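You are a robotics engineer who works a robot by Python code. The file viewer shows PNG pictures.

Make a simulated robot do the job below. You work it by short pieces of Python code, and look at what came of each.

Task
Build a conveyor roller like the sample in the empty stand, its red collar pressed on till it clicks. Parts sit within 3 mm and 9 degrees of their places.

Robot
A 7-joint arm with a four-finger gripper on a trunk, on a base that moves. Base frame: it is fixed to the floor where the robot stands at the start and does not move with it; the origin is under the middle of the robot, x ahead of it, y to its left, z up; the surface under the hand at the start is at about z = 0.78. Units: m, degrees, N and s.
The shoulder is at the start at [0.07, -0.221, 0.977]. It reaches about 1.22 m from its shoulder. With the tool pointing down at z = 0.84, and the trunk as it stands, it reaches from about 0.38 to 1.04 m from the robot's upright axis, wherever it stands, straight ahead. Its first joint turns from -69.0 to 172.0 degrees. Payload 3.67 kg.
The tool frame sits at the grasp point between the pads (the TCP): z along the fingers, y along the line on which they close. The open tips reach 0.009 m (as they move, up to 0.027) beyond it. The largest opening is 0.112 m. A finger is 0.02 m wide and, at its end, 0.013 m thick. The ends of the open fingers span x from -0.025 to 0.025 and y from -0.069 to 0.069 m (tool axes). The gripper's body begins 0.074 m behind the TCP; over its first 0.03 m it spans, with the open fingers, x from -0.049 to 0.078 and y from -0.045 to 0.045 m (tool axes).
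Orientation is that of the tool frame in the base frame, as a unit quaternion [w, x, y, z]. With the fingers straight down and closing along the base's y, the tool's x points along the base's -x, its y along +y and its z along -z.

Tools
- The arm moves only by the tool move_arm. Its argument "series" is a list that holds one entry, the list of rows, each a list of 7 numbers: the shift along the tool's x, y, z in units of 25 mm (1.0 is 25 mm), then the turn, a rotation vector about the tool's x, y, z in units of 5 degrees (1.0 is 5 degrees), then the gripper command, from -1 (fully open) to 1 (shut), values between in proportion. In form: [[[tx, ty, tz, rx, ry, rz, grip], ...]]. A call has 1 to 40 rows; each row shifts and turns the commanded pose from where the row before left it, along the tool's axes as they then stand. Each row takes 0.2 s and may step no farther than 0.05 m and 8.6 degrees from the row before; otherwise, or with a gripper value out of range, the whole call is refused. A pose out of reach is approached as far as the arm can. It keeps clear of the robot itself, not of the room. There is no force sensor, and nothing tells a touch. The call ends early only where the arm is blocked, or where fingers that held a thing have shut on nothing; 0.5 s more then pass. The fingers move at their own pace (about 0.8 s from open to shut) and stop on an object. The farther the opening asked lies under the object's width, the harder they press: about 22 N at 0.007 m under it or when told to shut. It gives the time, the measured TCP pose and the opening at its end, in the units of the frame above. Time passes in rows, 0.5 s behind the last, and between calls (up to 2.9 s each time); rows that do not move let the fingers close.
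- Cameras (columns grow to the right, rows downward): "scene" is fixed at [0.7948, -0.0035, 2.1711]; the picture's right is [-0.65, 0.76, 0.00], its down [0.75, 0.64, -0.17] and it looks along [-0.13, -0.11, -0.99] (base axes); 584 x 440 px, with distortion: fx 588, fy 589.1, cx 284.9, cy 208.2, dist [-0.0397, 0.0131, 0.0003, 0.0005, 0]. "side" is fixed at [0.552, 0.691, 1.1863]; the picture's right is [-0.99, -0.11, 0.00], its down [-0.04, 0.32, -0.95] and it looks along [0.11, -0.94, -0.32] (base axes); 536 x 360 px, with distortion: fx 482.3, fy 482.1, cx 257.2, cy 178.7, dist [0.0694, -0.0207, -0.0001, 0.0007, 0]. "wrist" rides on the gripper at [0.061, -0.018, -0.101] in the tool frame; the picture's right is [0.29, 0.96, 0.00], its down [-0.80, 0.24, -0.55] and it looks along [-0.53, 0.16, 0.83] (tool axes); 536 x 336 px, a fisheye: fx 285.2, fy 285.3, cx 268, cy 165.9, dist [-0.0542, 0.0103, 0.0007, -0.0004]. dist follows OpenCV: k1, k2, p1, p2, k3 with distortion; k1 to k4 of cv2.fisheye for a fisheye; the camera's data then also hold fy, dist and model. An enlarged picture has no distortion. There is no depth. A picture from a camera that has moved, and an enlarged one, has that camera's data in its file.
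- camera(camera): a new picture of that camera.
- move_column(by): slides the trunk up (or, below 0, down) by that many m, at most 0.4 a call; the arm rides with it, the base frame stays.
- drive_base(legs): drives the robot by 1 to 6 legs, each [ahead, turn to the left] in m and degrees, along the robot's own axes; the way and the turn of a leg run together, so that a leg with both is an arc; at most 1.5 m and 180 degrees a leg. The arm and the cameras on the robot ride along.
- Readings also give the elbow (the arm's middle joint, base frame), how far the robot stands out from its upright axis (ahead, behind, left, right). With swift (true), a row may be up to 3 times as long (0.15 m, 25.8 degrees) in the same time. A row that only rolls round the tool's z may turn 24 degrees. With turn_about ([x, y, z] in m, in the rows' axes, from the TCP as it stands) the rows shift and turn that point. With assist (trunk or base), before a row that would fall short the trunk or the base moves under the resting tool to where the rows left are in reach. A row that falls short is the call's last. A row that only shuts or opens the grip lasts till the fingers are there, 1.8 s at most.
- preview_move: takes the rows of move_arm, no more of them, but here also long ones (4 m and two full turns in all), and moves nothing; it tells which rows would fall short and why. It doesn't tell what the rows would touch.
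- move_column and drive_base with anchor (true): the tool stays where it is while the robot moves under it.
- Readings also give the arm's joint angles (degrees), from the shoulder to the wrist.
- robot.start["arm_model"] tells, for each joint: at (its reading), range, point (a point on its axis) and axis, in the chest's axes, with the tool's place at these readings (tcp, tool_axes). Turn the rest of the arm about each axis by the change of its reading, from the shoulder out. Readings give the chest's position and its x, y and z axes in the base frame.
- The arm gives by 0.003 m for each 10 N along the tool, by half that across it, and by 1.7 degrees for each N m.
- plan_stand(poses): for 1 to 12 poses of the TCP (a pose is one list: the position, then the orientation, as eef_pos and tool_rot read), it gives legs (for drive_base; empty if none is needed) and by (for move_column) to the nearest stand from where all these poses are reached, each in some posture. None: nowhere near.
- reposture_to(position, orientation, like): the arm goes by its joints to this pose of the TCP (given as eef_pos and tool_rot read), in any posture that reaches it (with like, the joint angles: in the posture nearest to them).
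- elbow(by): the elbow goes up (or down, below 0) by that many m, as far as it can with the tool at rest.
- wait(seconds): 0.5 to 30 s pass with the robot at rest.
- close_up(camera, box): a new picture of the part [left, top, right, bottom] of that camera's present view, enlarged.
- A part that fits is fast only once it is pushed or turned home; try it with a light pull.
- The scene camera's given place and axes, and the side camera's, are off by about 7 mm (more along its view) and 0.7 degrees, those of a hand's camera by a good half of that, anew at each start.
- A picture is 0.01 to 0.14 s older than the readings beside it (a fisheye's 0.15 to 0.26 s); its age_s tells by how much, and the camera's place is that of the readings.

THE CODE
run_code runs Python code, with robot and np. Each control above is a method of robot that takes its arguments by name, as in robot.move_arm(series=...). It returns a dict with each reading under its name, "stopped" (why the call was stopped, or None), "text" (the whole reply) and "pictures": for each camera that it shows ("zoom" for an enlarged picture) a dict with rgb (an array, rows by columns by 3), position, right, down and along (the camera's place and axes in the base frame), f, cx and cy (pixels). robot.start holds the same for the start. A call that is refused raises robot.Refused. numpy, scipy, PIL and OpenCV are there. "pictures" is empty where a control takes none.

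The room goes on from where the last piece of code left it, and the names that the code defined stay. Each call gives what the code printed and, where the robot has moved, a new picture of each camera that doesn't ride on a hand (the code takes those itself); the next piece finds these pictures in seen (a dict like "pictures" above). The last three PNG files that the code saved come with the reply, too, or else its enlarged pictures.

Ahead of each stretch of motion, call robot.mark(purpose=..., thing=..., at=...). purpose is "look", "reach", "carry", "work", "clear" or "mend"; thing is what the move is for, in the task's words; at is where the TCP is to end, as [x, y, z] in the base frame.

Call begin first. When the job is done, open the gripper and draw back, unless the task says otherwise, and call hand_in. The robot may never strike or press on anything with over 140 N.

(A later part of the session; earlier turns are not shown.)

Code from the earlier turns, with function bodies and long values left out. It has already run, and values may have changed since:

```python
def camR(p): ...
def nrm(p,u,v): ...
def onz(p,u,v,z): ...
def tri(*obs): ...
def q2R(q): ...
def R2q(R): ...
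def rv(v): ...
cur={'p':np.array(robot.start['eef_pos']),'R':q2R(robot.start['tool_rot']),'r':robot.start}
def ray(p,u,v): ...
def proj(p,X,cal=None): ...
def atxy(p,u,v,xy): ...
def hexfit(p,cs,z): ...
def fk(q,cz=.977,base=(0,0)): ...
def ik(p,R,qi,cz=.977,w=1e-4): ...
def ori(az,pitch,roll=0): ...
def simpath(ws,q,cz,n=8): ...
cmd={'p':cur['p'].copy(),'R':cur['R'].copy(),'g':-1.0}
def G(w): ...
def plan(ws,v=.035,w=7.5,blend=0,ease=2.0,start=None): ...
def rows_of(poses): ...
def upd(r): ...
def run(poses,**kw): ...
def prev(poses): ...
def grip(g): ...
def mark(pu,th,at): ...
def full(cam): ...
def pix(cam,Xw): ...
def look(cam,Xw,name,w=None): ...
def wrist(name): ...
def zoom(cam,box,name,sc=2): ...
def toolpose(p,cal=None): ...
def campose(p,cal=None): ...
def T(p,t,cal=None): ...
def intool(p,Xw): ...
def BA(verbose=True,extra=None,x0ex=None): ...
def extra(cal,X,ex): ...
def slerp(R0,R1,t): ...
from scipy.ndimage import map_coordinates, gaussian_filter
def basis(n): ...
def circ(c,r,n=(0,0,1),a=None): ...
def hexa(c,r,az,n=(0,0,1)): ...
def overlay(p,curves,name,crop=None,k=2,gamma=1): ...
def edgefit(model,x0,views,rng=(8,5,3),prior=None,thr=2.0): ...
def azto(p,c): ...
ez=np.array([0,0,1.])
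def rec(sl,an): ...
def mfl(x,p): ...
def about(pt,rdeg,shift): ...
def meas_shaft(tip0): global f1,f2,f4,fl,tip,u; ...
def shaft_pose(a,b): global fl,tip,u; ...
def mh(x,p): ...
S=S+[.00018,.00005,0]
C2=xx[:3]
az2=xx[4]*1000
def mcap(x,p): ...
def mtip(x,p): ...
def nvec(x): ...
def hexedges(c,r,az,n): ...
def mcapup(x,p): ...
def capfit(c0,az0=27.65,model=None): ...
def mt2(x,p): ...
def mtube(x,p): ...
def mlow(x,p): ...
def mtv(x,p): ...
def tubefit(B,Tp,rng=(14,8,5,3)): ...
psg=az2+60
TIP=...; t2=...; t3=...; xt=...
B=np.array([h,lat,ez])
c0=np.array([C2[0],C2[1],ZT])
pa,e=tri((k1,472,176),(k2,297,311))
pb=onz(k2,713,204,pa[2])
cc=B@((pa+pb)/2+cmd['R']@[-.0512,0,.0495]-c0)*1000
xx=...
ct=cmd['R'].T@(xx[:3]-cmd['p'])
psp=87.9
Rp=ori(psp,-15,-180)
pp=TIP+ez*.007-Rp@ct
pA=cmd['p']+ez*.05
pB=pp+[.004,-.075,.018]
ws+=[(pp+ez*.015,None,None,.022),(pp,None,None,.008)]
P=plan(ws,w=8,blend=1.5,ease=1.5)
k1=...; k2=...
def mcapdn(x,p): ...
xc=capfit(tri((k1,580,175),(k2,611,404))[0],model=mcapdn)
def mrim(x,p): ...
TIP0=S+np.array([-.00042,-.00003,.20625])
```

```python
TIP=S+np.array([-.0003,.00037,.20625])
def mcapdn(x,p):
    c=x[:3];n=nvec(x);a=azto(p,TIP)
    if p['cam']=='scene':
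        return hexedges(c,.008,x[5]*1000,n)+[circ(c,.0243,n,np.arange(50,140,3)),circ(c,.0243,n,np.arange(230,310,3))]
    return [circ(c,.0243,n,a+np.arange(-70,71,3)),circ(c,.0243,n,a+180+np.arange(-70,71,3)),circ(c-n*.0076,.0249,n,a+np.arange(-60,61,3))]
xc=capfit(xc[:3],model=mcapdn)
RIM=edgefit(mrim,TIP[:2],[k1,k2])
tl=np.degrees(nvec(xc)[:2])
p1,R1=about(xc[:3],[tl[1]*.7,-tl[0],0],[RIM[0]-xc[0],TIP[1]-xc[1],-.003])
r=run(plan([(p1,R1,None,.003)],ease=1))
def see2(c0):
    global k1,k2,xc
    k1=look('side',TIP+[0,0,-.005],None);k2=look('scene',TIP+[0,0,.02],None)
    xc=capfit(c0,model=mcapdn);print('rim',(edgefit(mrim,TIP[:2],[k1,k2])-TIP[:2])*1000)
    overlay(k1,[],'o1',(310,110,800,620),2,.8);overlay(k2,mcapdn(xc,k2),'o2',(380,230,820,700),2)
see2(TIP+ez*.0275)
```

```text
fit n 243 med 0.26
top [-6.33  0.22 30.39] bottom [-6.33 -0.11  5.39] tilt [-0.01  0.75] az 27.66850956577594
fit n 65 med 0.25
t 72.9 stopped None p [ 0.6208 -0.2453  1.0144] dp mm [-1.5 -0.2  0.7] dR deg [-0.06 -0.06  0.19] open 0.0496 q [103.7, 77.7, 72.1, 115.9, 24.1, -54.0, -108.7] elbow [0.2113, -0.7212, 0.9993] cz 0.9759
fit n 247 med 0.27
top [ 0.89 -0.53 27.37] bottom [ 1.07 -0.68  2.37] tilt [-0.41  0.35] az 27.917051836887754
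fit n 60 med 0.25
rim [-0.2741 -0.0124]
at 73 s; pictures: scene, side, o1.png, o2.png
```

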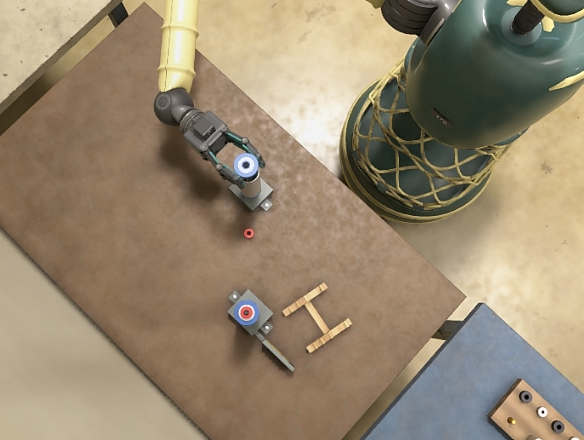

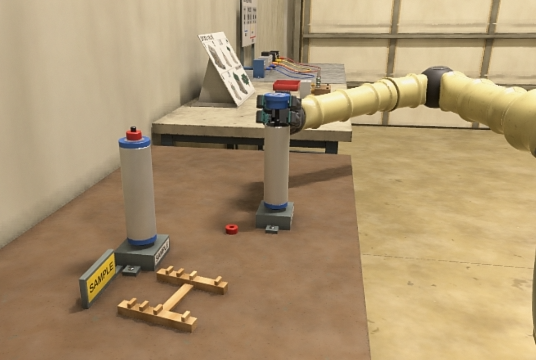

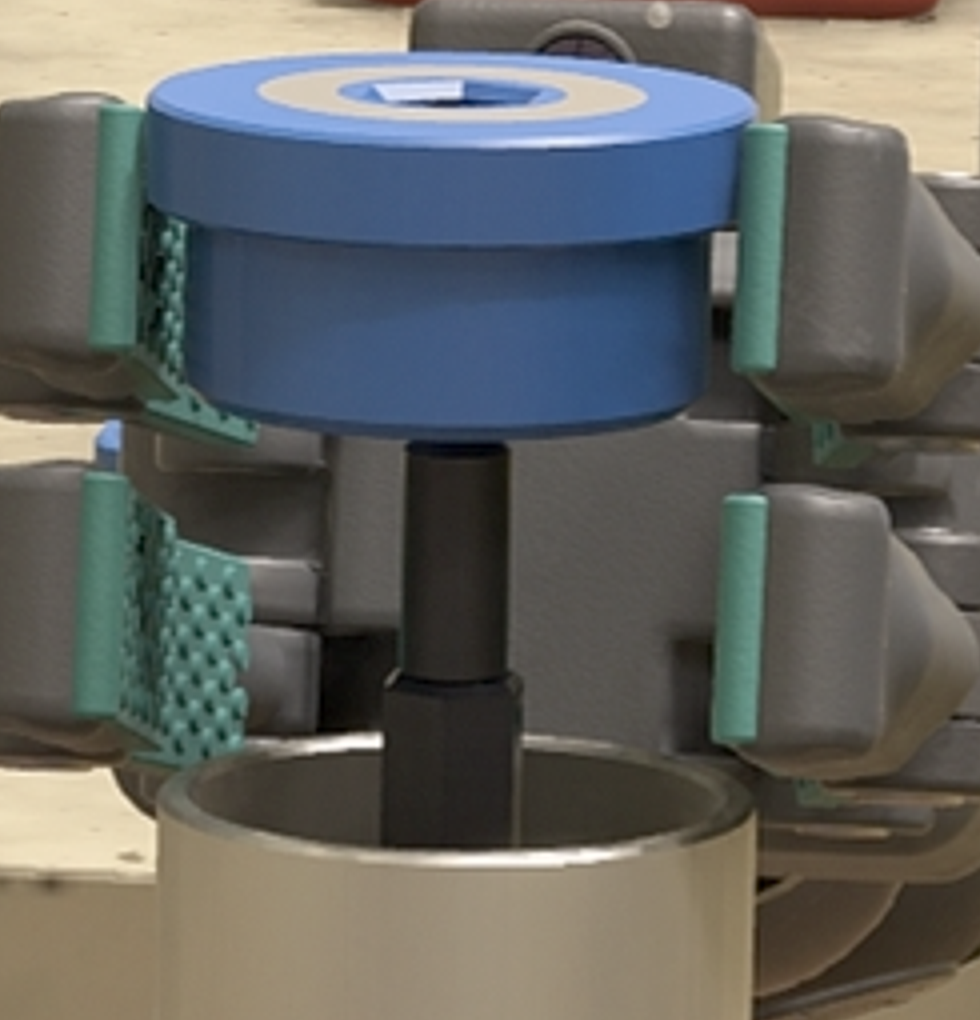

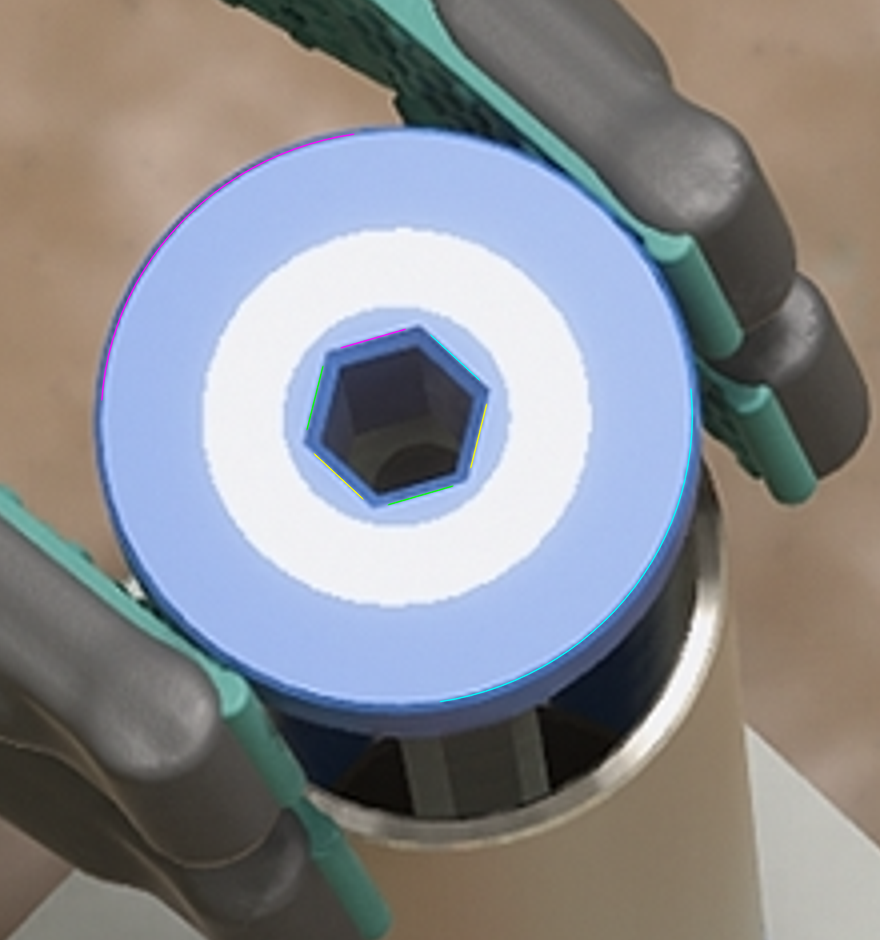

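```python
l_=tri((k1,358,466),(k2,565,695));r_=tri((k1,677.5,480),(k2,778.5,477.5));print((l_[0]-TIP)*1000,(r_[0]-TIP)*1000,l_[1],r_[1])
mid=(l_[0]+r_[0])/2;mid=mid-cmd['R'][:,2]*(mid[1]-TIP[1])/cmd['R'][1,2];print('pad middle at the axis',(mid-TIP)*1000)
p1,R1=about(xc[:3],[0,.2,0],[-.0011,.0006,-.0007])
r=run(plan([(p1,R1,None,.001)],ease=1))
see2(TIP+ez*.0267)
```

```text
[ 28.28    18.0354 -20.3167] [-24.1279  20.2383 -20.6274] [np.float64(0.37), np.float64(0.37)] [np.float64(0.16), np.float64(0.16)]
pad middle at the axis [  1.3714   0.     -25.7921]
t 73.7 stopped None p [ 0.622  -0.2429  1.0139] dp mm [0.9 1.6 0.9] dR deg [-0.06 -0.26  0.19] open 0.0496 q [103.6, 77.6, 72.1, 116.1, 24.2, -53.7, -108.9] elbow [0.2148, -0.7223, 0.9989] cz 0.9759
fit n 248 med 0.48
top [ 1.16  1.74 27.21] bottom [1.32 1.57 2.22] tilt [-0.38  0.39] az 27.59904484130216
fit n 61 med 0.25
rim [-0.2857 -0.0004]
at 74 s; pictures: scene, side, o1.png, o2.png
```

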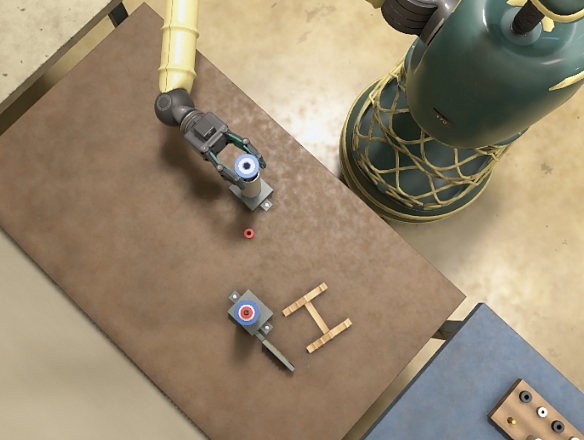

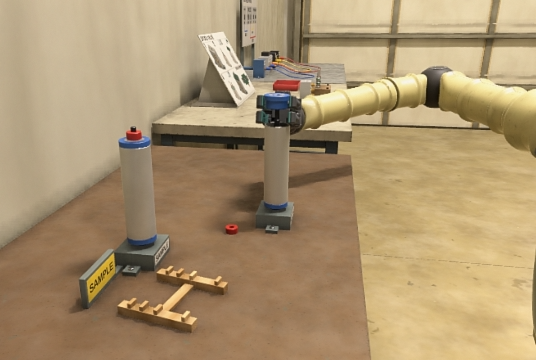

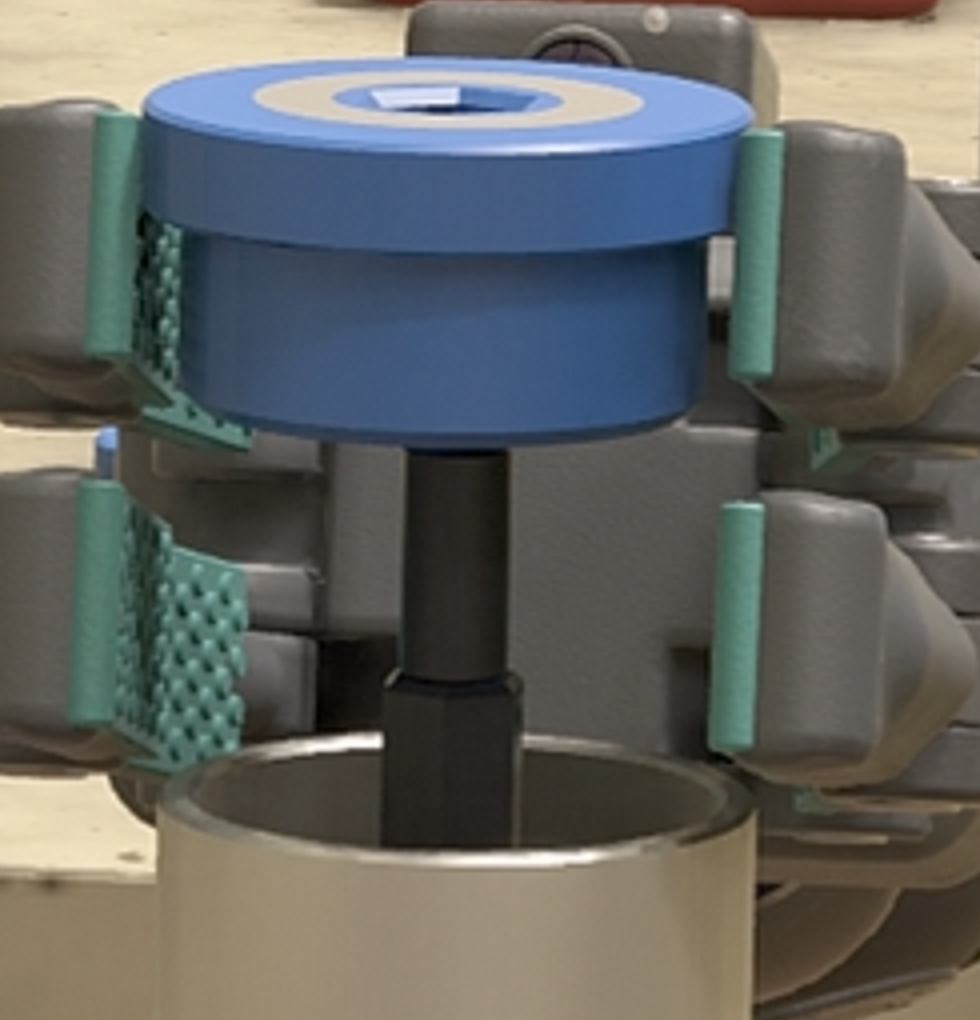

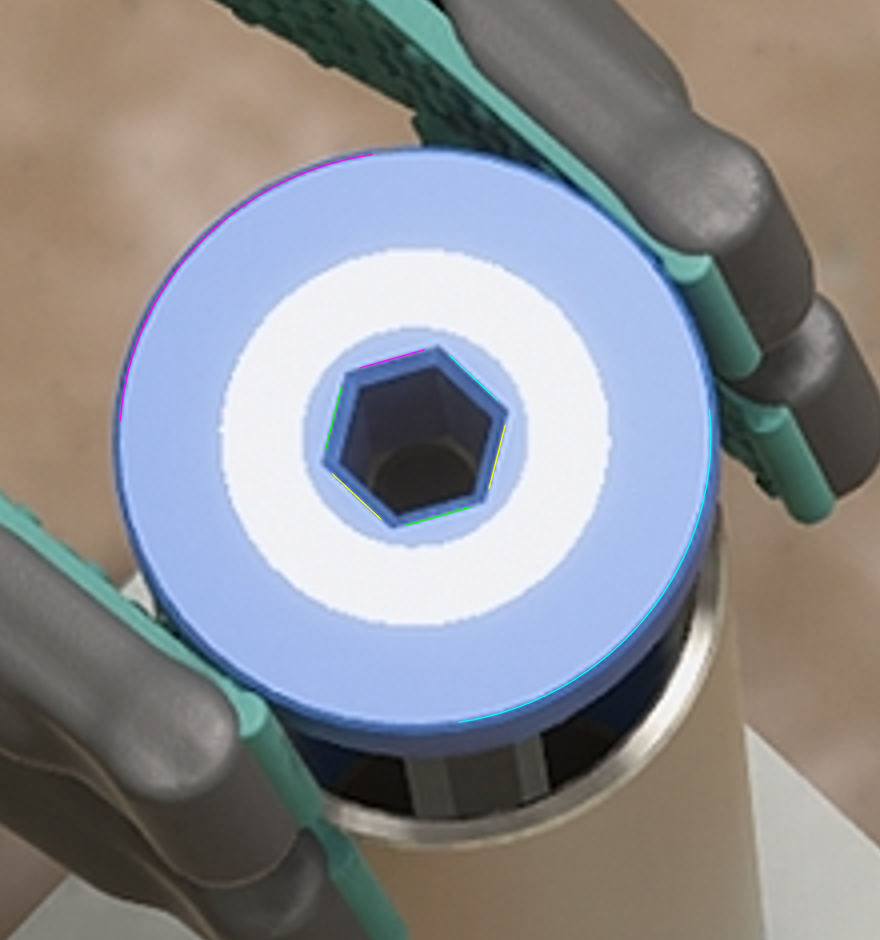

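```python
see2(xc[:3]);print(cur['r']['text'])
```

```text
fit n 248 med 0.47
top [ 1.16  1.73 27.21] bottom [1.32 1.56 2.21] tilt [-0.38  0.39] az 27.61972652408338
fit n 62 med 0.31
rim [-0.2981 -0.004 ]
t: 73.7
eef_pos: [0.622, -0.2429, 1.0139]
tool_rot: [0.572, -0.421, 0.435, 0.553]
opening: 0.0496
joint angles: [103.6, 77.6, 72.1, 116.1, 24.2, -53.7, -108.9]
elbow: [0.2148, -0.7223, 0.9989]
joints allow a turn about the tool's z of: [320.0, -70.0]
trunk travel left (down, up): [-0.426, 0.414]
robot x, y, heading: [0.0001, 0.0009, -0.0]
stands out: [0.678, 0.28, 0.3, 0.808]
chest position: [0.0003, -0.0005, 0.9759]
chest axes: [[1.0, 0.0, -0.0003], [0.0, 1.0, 0.0007], [0.0003, -0.0007, 1.0]]
at 74 s; pictures: o1.png, o2.png
```

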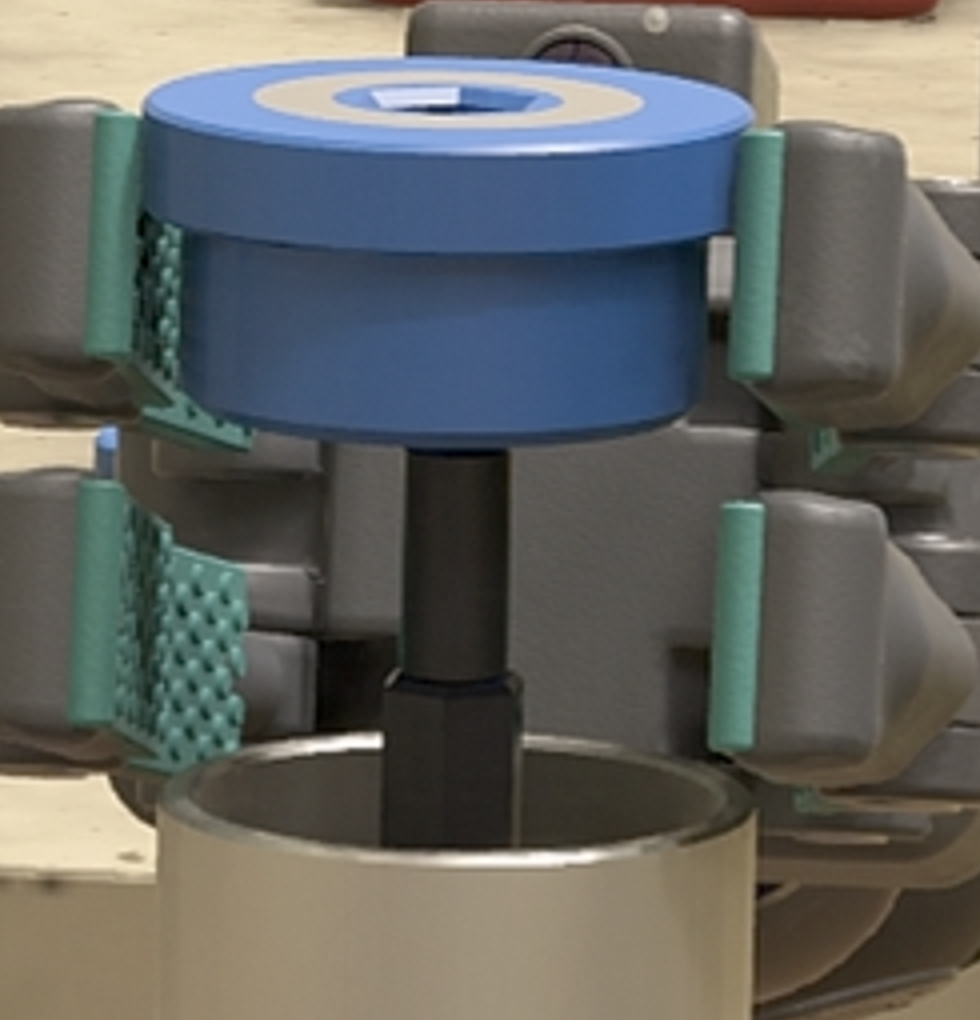

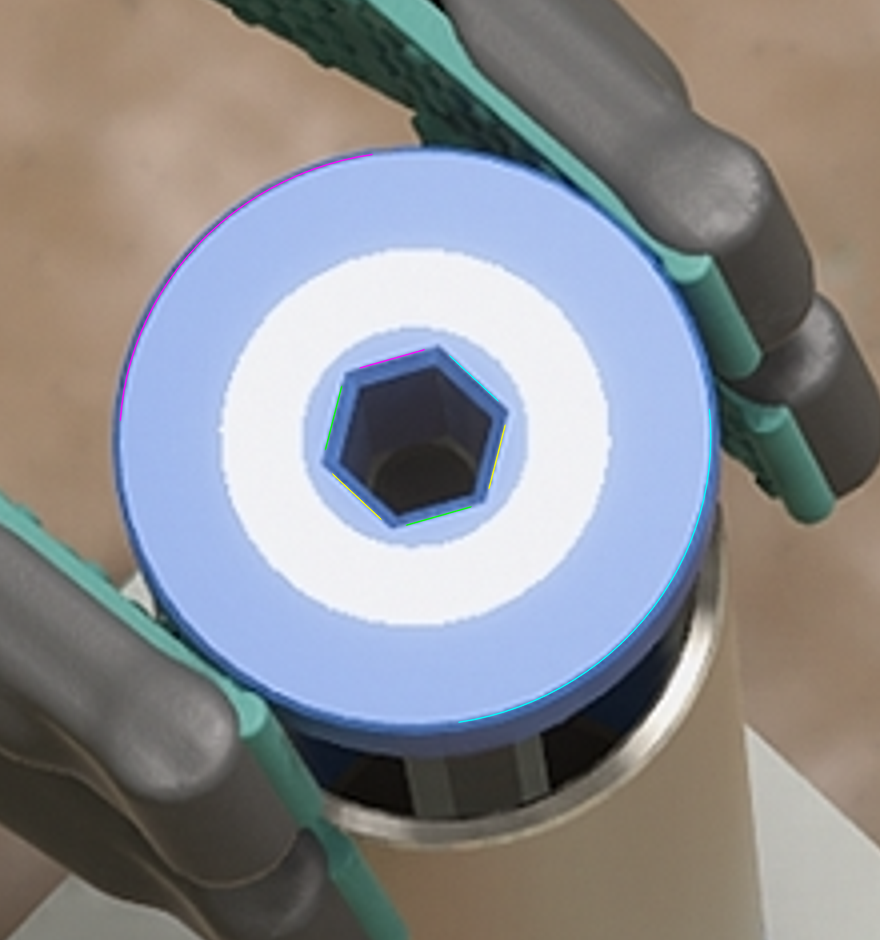

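```python
p1=cmd['p']+[-.0014,-.0011,-.0005]
r=run([(p1,cmd['R'],1.0)]*2)
see2(TIP+ez*.0265)
```

```text
t 74.2 stopped None p [ 0.6202 -0.2459  1.0125] dp mm [ 0.5 -0.3  0. ] dR deg [-0.01 -0.31  0.12] open 0.0496 q [103.7, 77.9, 72.1, 116.3, 24.1, -53.8, -108.8] elbow [0.2126, -0.7241, 0.9988] cz 0.9759
fit n 248 med 0.27
top [-1.08  0.36 26.67] bottom [-0.93  0.2   1.67] tilt [-0.34  0.36] az 27.813912454052954
fit n 58 med 0.25
rim [-0.2664 -0.0022]
at 74 s; pictures: scene, side, o1.png, o2.png
```

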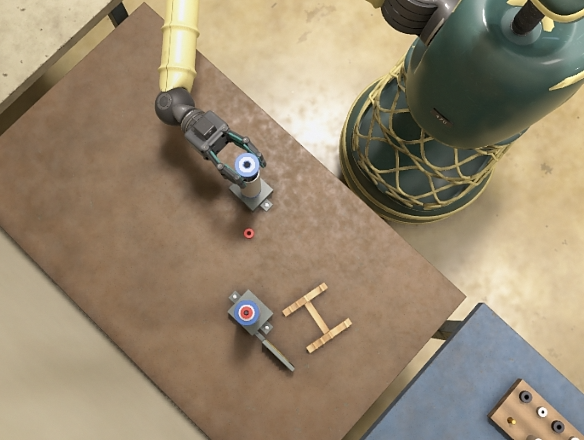

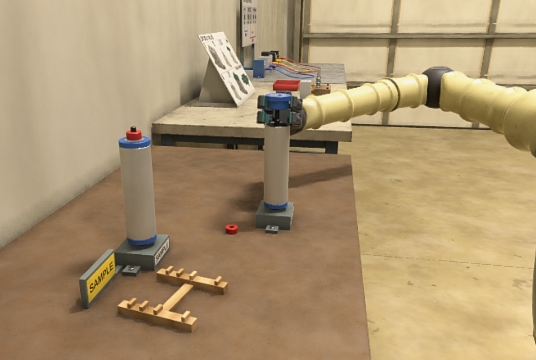

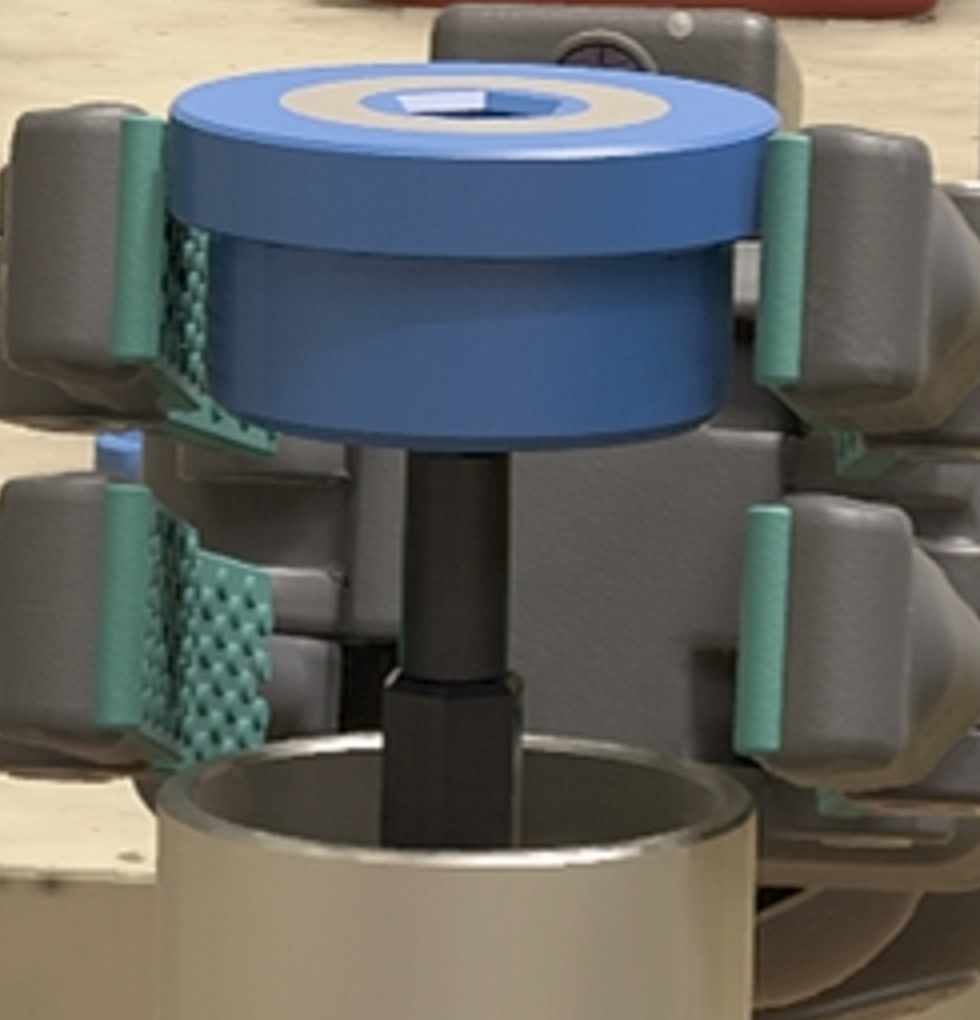

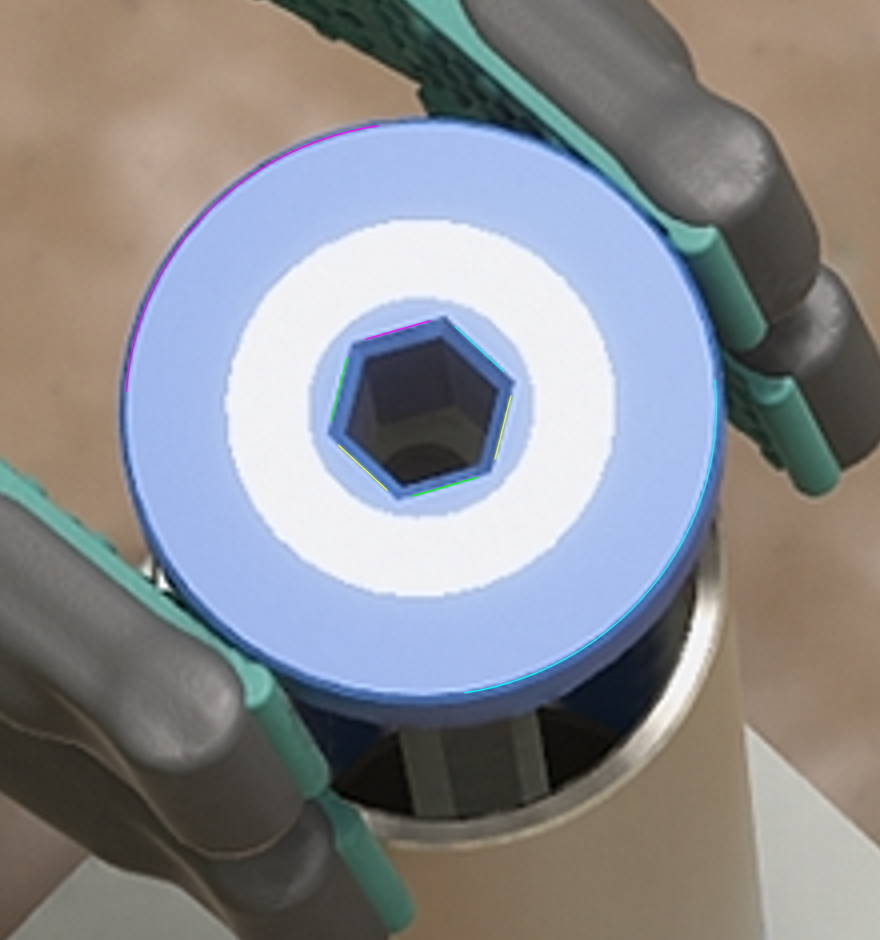

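```python
p1=cmd['p']+[.0003,-.0001,-.001]
r=run([(p1,cmd['R'],1.0),(p1-ez*.0013,cmd['R'],1.0),(p1-ez*.0028,cmd['R'],1.0),(p1-ez*.0043,cmd['R'],1.0)])
k1=look('side',TIP+[0,0,-.005],None);k2=look('scene',TIP+[0,0,.02],None)
def capz():
    best=[]
    for z in np.arange(-.025,.03,.0005):
        C=np.vstack(mcapdn(np.r_[TIP+ez*z,0,0,0],k1));U=(proj(k1,C)+.5)/2-.5;I=k1['rgb'].astype(float)
        g=sum((map_coordinates(I[...,c],[U[:,1]+1,U[:,0]],order=1)-map_coordinates(I[...,c],[U[:,1]-1,U[:,0]],order=1))**2 for c in range(3))**.25
        best.append((g.mean(),z))
    return max(best)[1]
see2(TIP+ez*capz())
```

```text
t 75.3 stopped None p [ 0.6199 -0.2459  1.0078] dp mm [-0.1 -0.2  0.6] dR deg [-0.06 -0.26  0.19] open 0.0496 q [103.3, 77.9, 71.9, 116.2, 24.1, -54.1, -109.3] elbow [0.2108, -0.7235, 0.9986] cz 0.9759
fit n 248 med 0.26
top [-0.99 -1.1  21.69] bottom [-0.83 -1.27 -3.31] tilt [-0.37  0.4 ] az 27.731491120430018
fit n 64 med 0.27
rim [-0.4174 -0.2436]
at 75 s; pictures: scene, side, o1.png, o2.png
```

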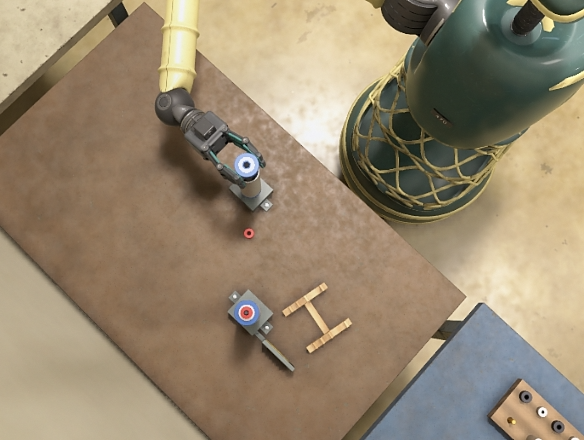

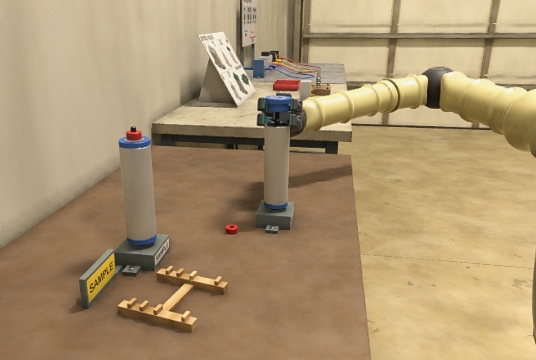

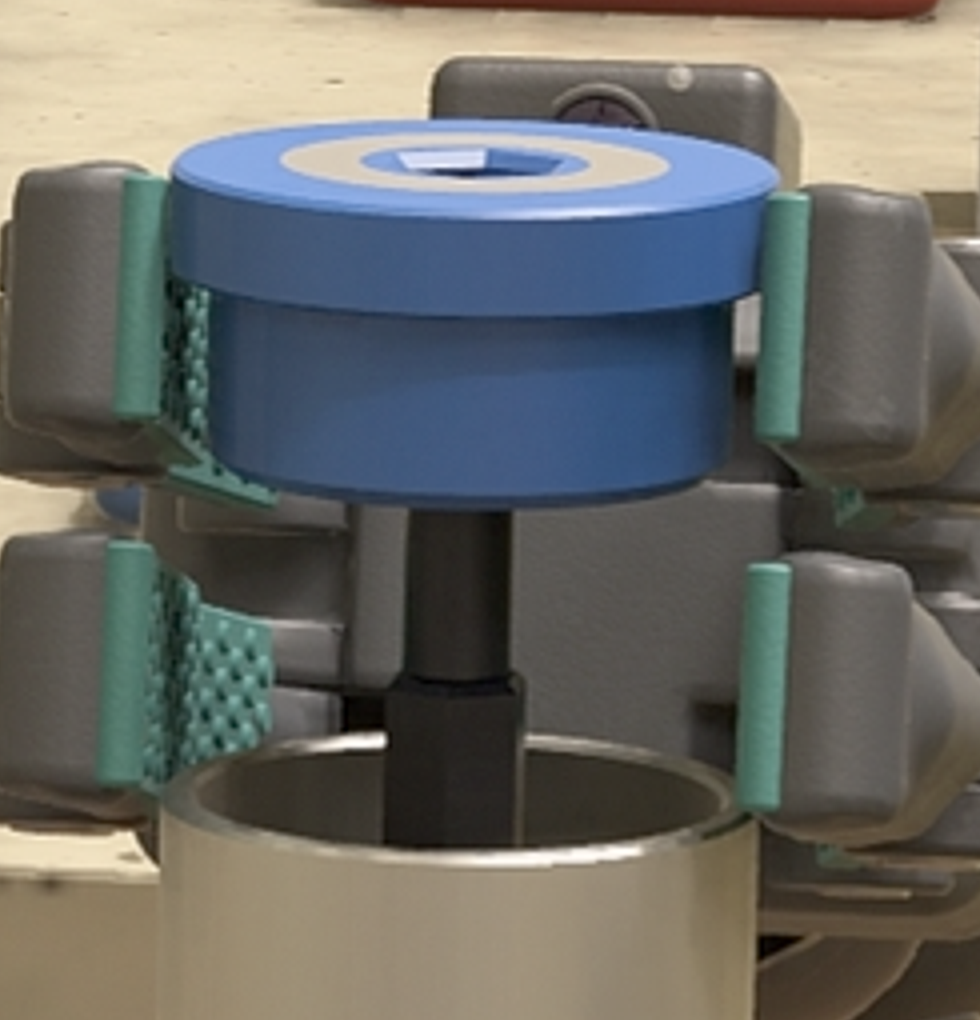

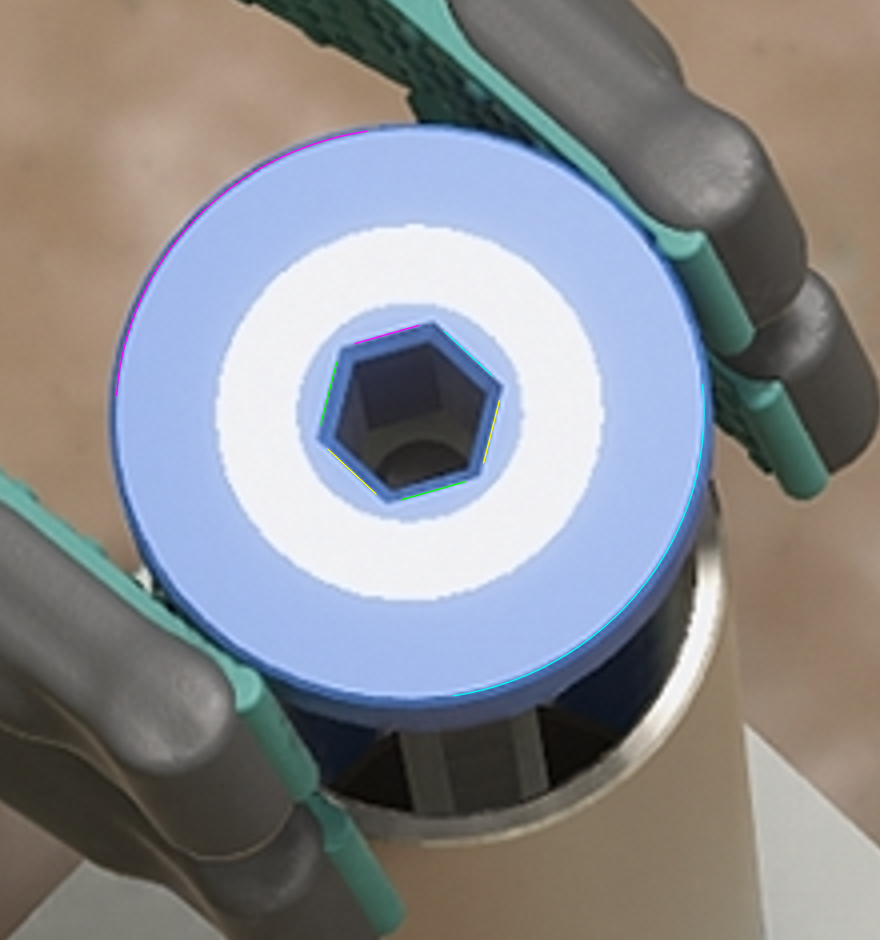

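```python
p1=cmd['p']+[.0005,.0008,-.003]
r=run(plan([(p1,None,None,.003),(p1-ez*.0135,None,None,.004)],ease=1))
k1=look('side',TIP+[0,0,-.005],None);see2(TIP+ez*capz())
print('tip now',(edgefit(mt2,TIP[:2],[k2],rng=(8,5,3))-TIP[:2])*1000)
```

```text
t 76.8 stopped None p [ 0.6192 -0.2463  0.9913] dp mm [-1.3 -1.4  0.6] dR deg [ 0.05 -0.25  0.07] open 0.0496 q [102.2, 77.8, 71.1, 116.1, 24.2, -54.6, -111.1] elbow [0.2129, -0.7236, 0.9967] cz 0.9759
fit n 244 med 0.48
top [-1.33 -0.45  4.95] bottom [ -1.14  -0.63 -20.05] tilt [-0.42  0.41] az 27.61109718207459
fit n 60 med 0.56
rim [-0.8096 -0.1633]
fit n 36 med 0.04
tip now [-0.779 -0.174]
at 77 s; pictures: scene, side, o1.png, o2.png
```

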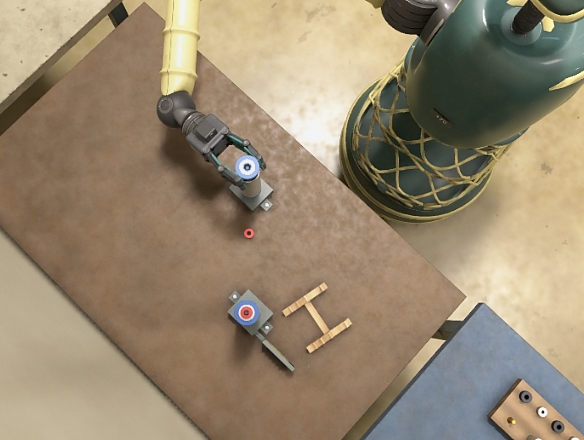

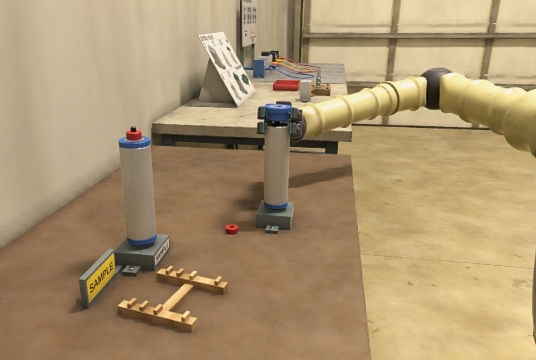

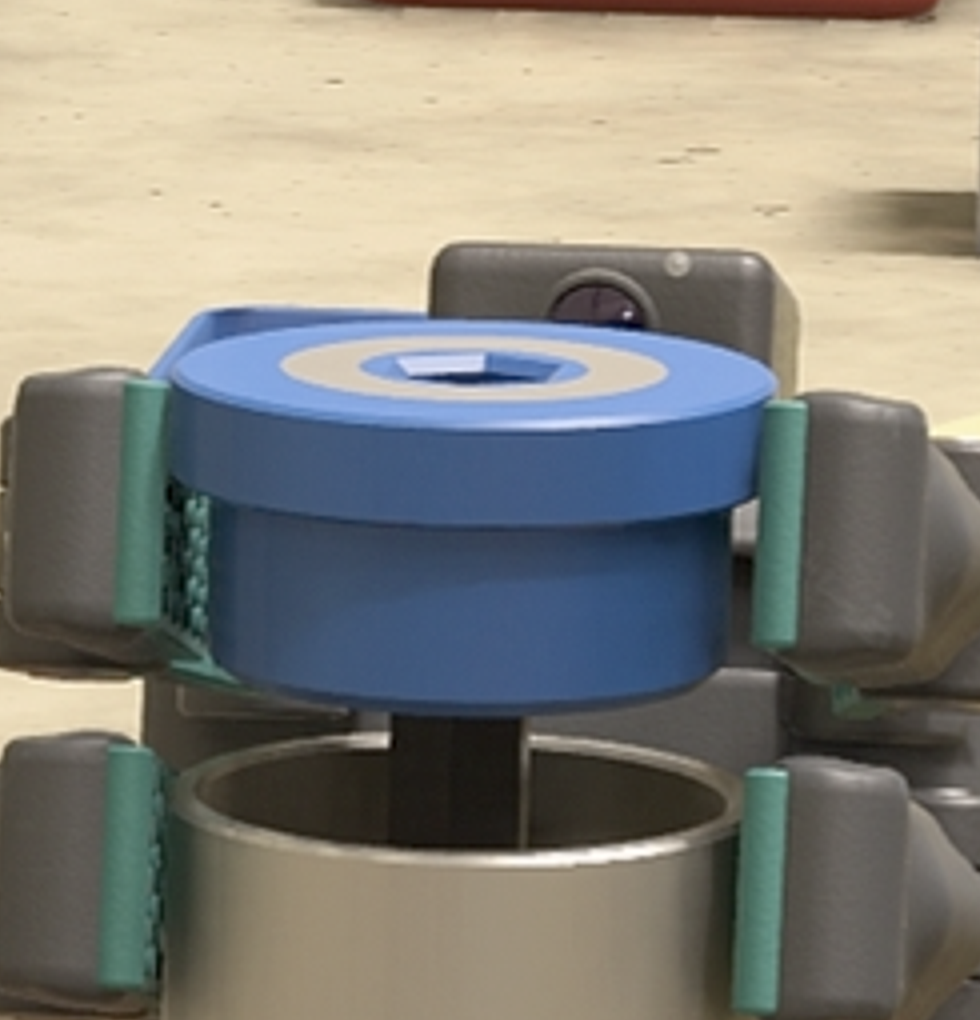

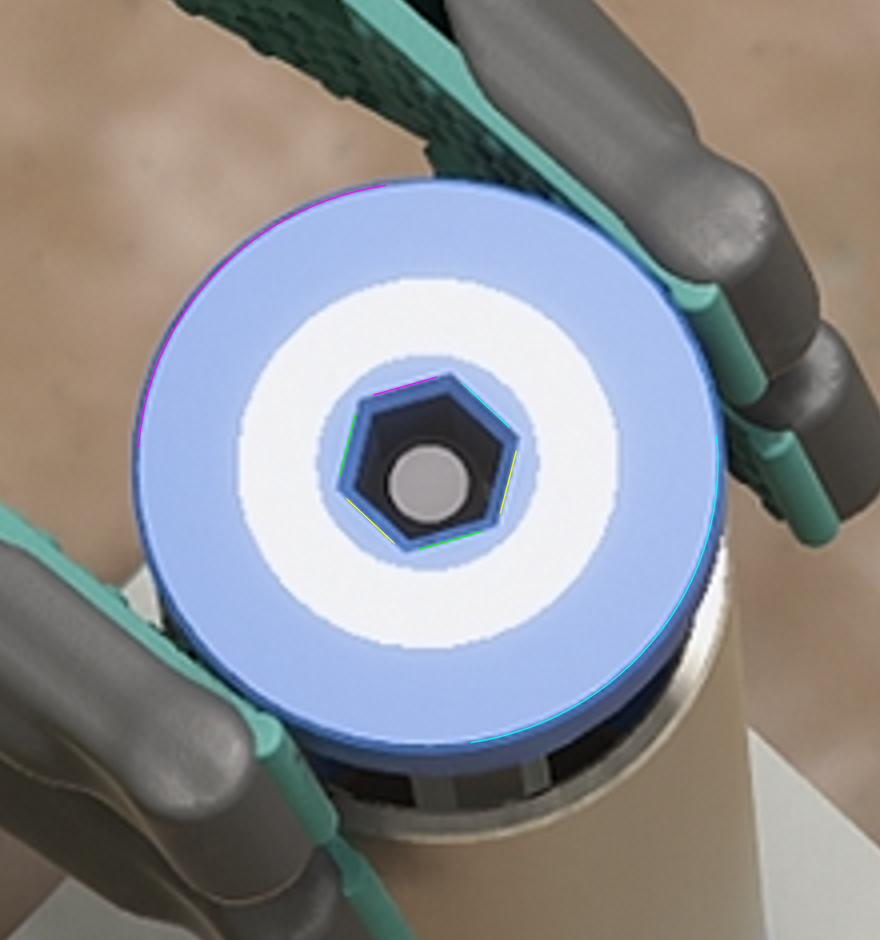

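```python
p1=cmd['p']+[.0006,.0003,-.0012]
r=run(plan([(p1,None,None,.002),(p1-ez*.0063,None,None,.002)],ease=1))
k1=look('side',TIP+[0,0,-.005],None);see2(TIP+ez*capz())
print('tip now',(edgefit(mt2,TIP[:2],[k2],rng=(8,5,3))-TIP[:2])*1000)
```

```text
t 78.2 stopped None p [ 0.6205 -0.2459  0.9816] dp mm [-0.6 -1.3 -1.6] dR deg [ 0.05 -0.25  0.07] open 0.0496 q [101.5, 77.5, 70.8, 115.8, 24.3, -54.9, -112.2] elbow [0.2157, -0.722, 0.9921] cz 0.9759
fit n 249 med 0.49
top [ 0.34  0.63 -4.22] bottom [  0.54   0.44 -29.22] tilt [-0.46  0.46] az 27.657358574223604
fit n 44 med 0.78
rim [-0.9563  1.0043]
fit n 36 med 0.02
tip now [0.8257 0.8681]
at 78 s; pictures: scene, side, o1.png, o2.png
```

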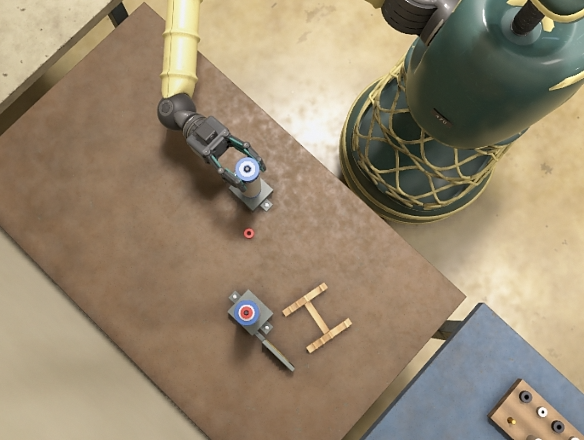

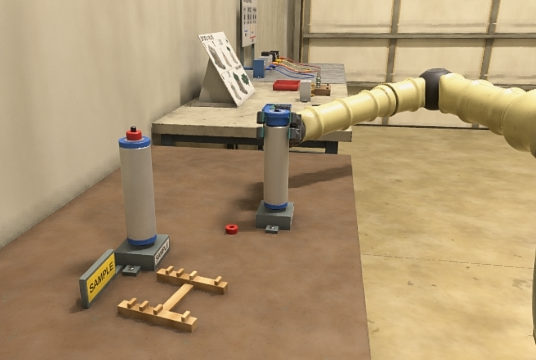

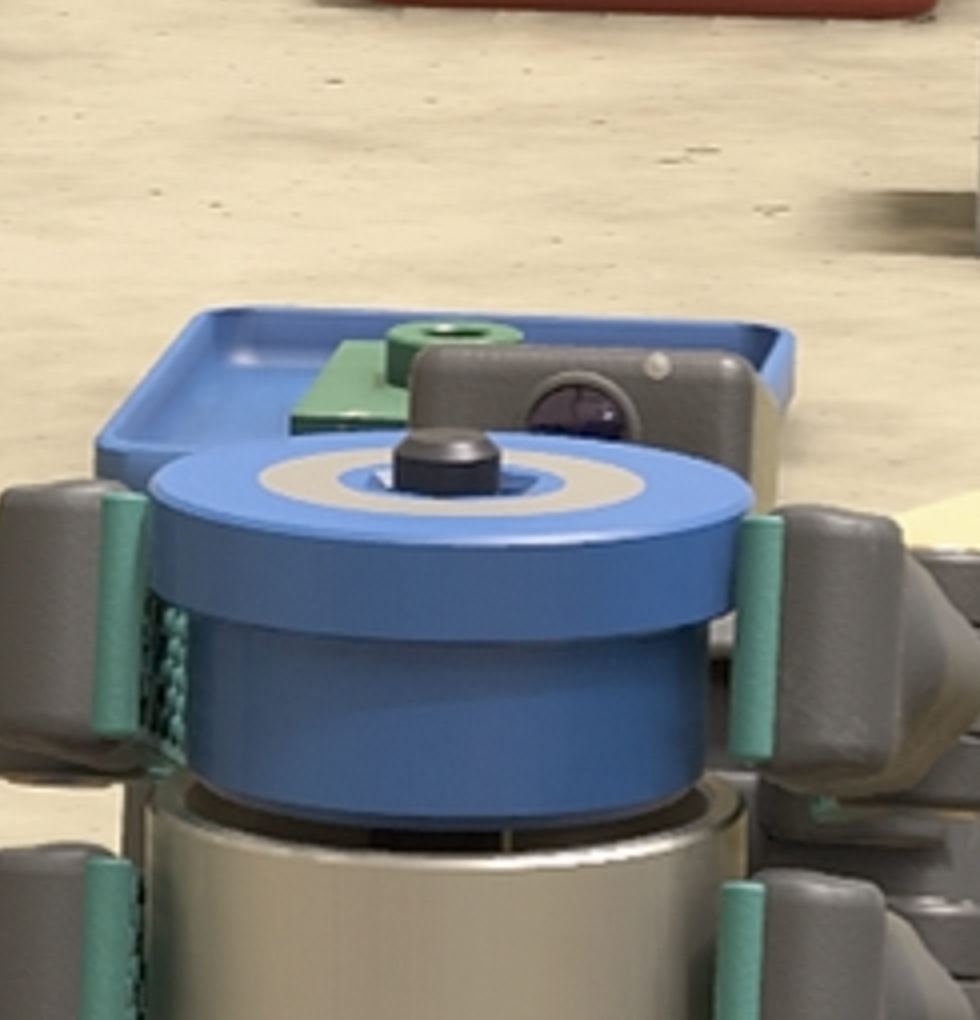

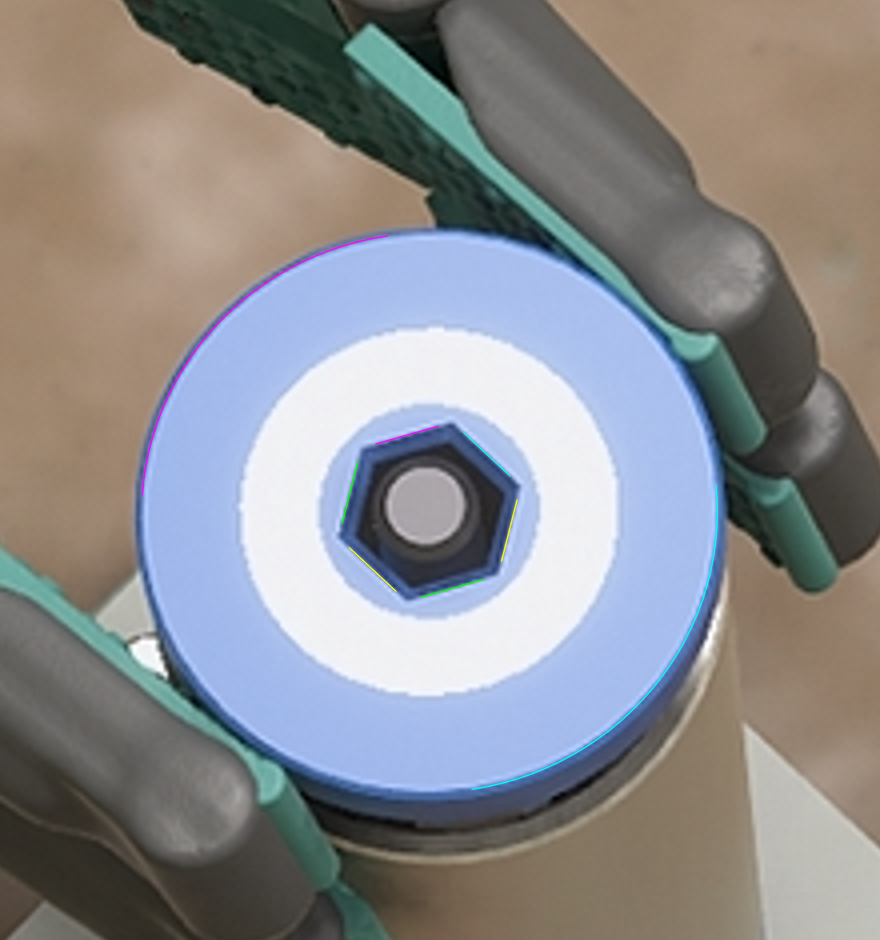

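```python
p1=cmd['p']+[-.0002,-.0002,-.006]
r=run(plan([(p1,None,None,.002)],ease=1))
k1=look('side',TIP+[0,0,-.005],None);see2(TIP+ez*capz())
zc=xc[2]-TIP[2]
if zc<-.0085 and abs(nvec(xc)[:2]).max()<.025:
    p1=cmd['p']+ez*(-.0218-zc)
    r=run(plan([(p1,None,None,.0035)],ease=1))
    k1=look('side',TIP+[0,0,-.005],None);see2(TIP+ez*capz())
```

```text
t 79.4 stopped None p [ 0.6207 -0.2443  0.977 ] dp mm [-0.2  0.5 -0.2] dR deg [-0.06 -0.26  0.19] open 0.0496 q [101.1, 77.4, 70.5, 115.8, 24.4, -55.1, -112.7] elbow [0.2183, -0.7214, 0.9947] cz 0.9759
fit n 241 med 0.47
top [ 0.34  0.38 -9.36] bottom [  0.52   0.19 -34.36] tilt [-0.42  0.43] az 27.567590844745364
fit n 40 med 0.75
rim [ 0.732 -0.978]
t 80.8 stopped None p [ 0.6176 -0.2445  0.9651] dp mm [-3.3  0.3  0.4] dR deg [-0.01 -0.18  0.03] open 0.0496 q [100.4, 77.4, 70.1, 115.7, 24.3, -55.5, -113.9] elbow [0.2163, -0.7182, 0.9909] cz 0.9759
fit n 237 med 0.5
top [ -0.88  -0.31 -20.64] bottom [ -0.69  -0.53 -45.63] tilt [-0.43  0.52] az 27.61025357837851
fit n 50 med 0.98
rim [-0.6112  0.1213]
at 81 s; pictures: scene, side, o1.png, o2.png
```

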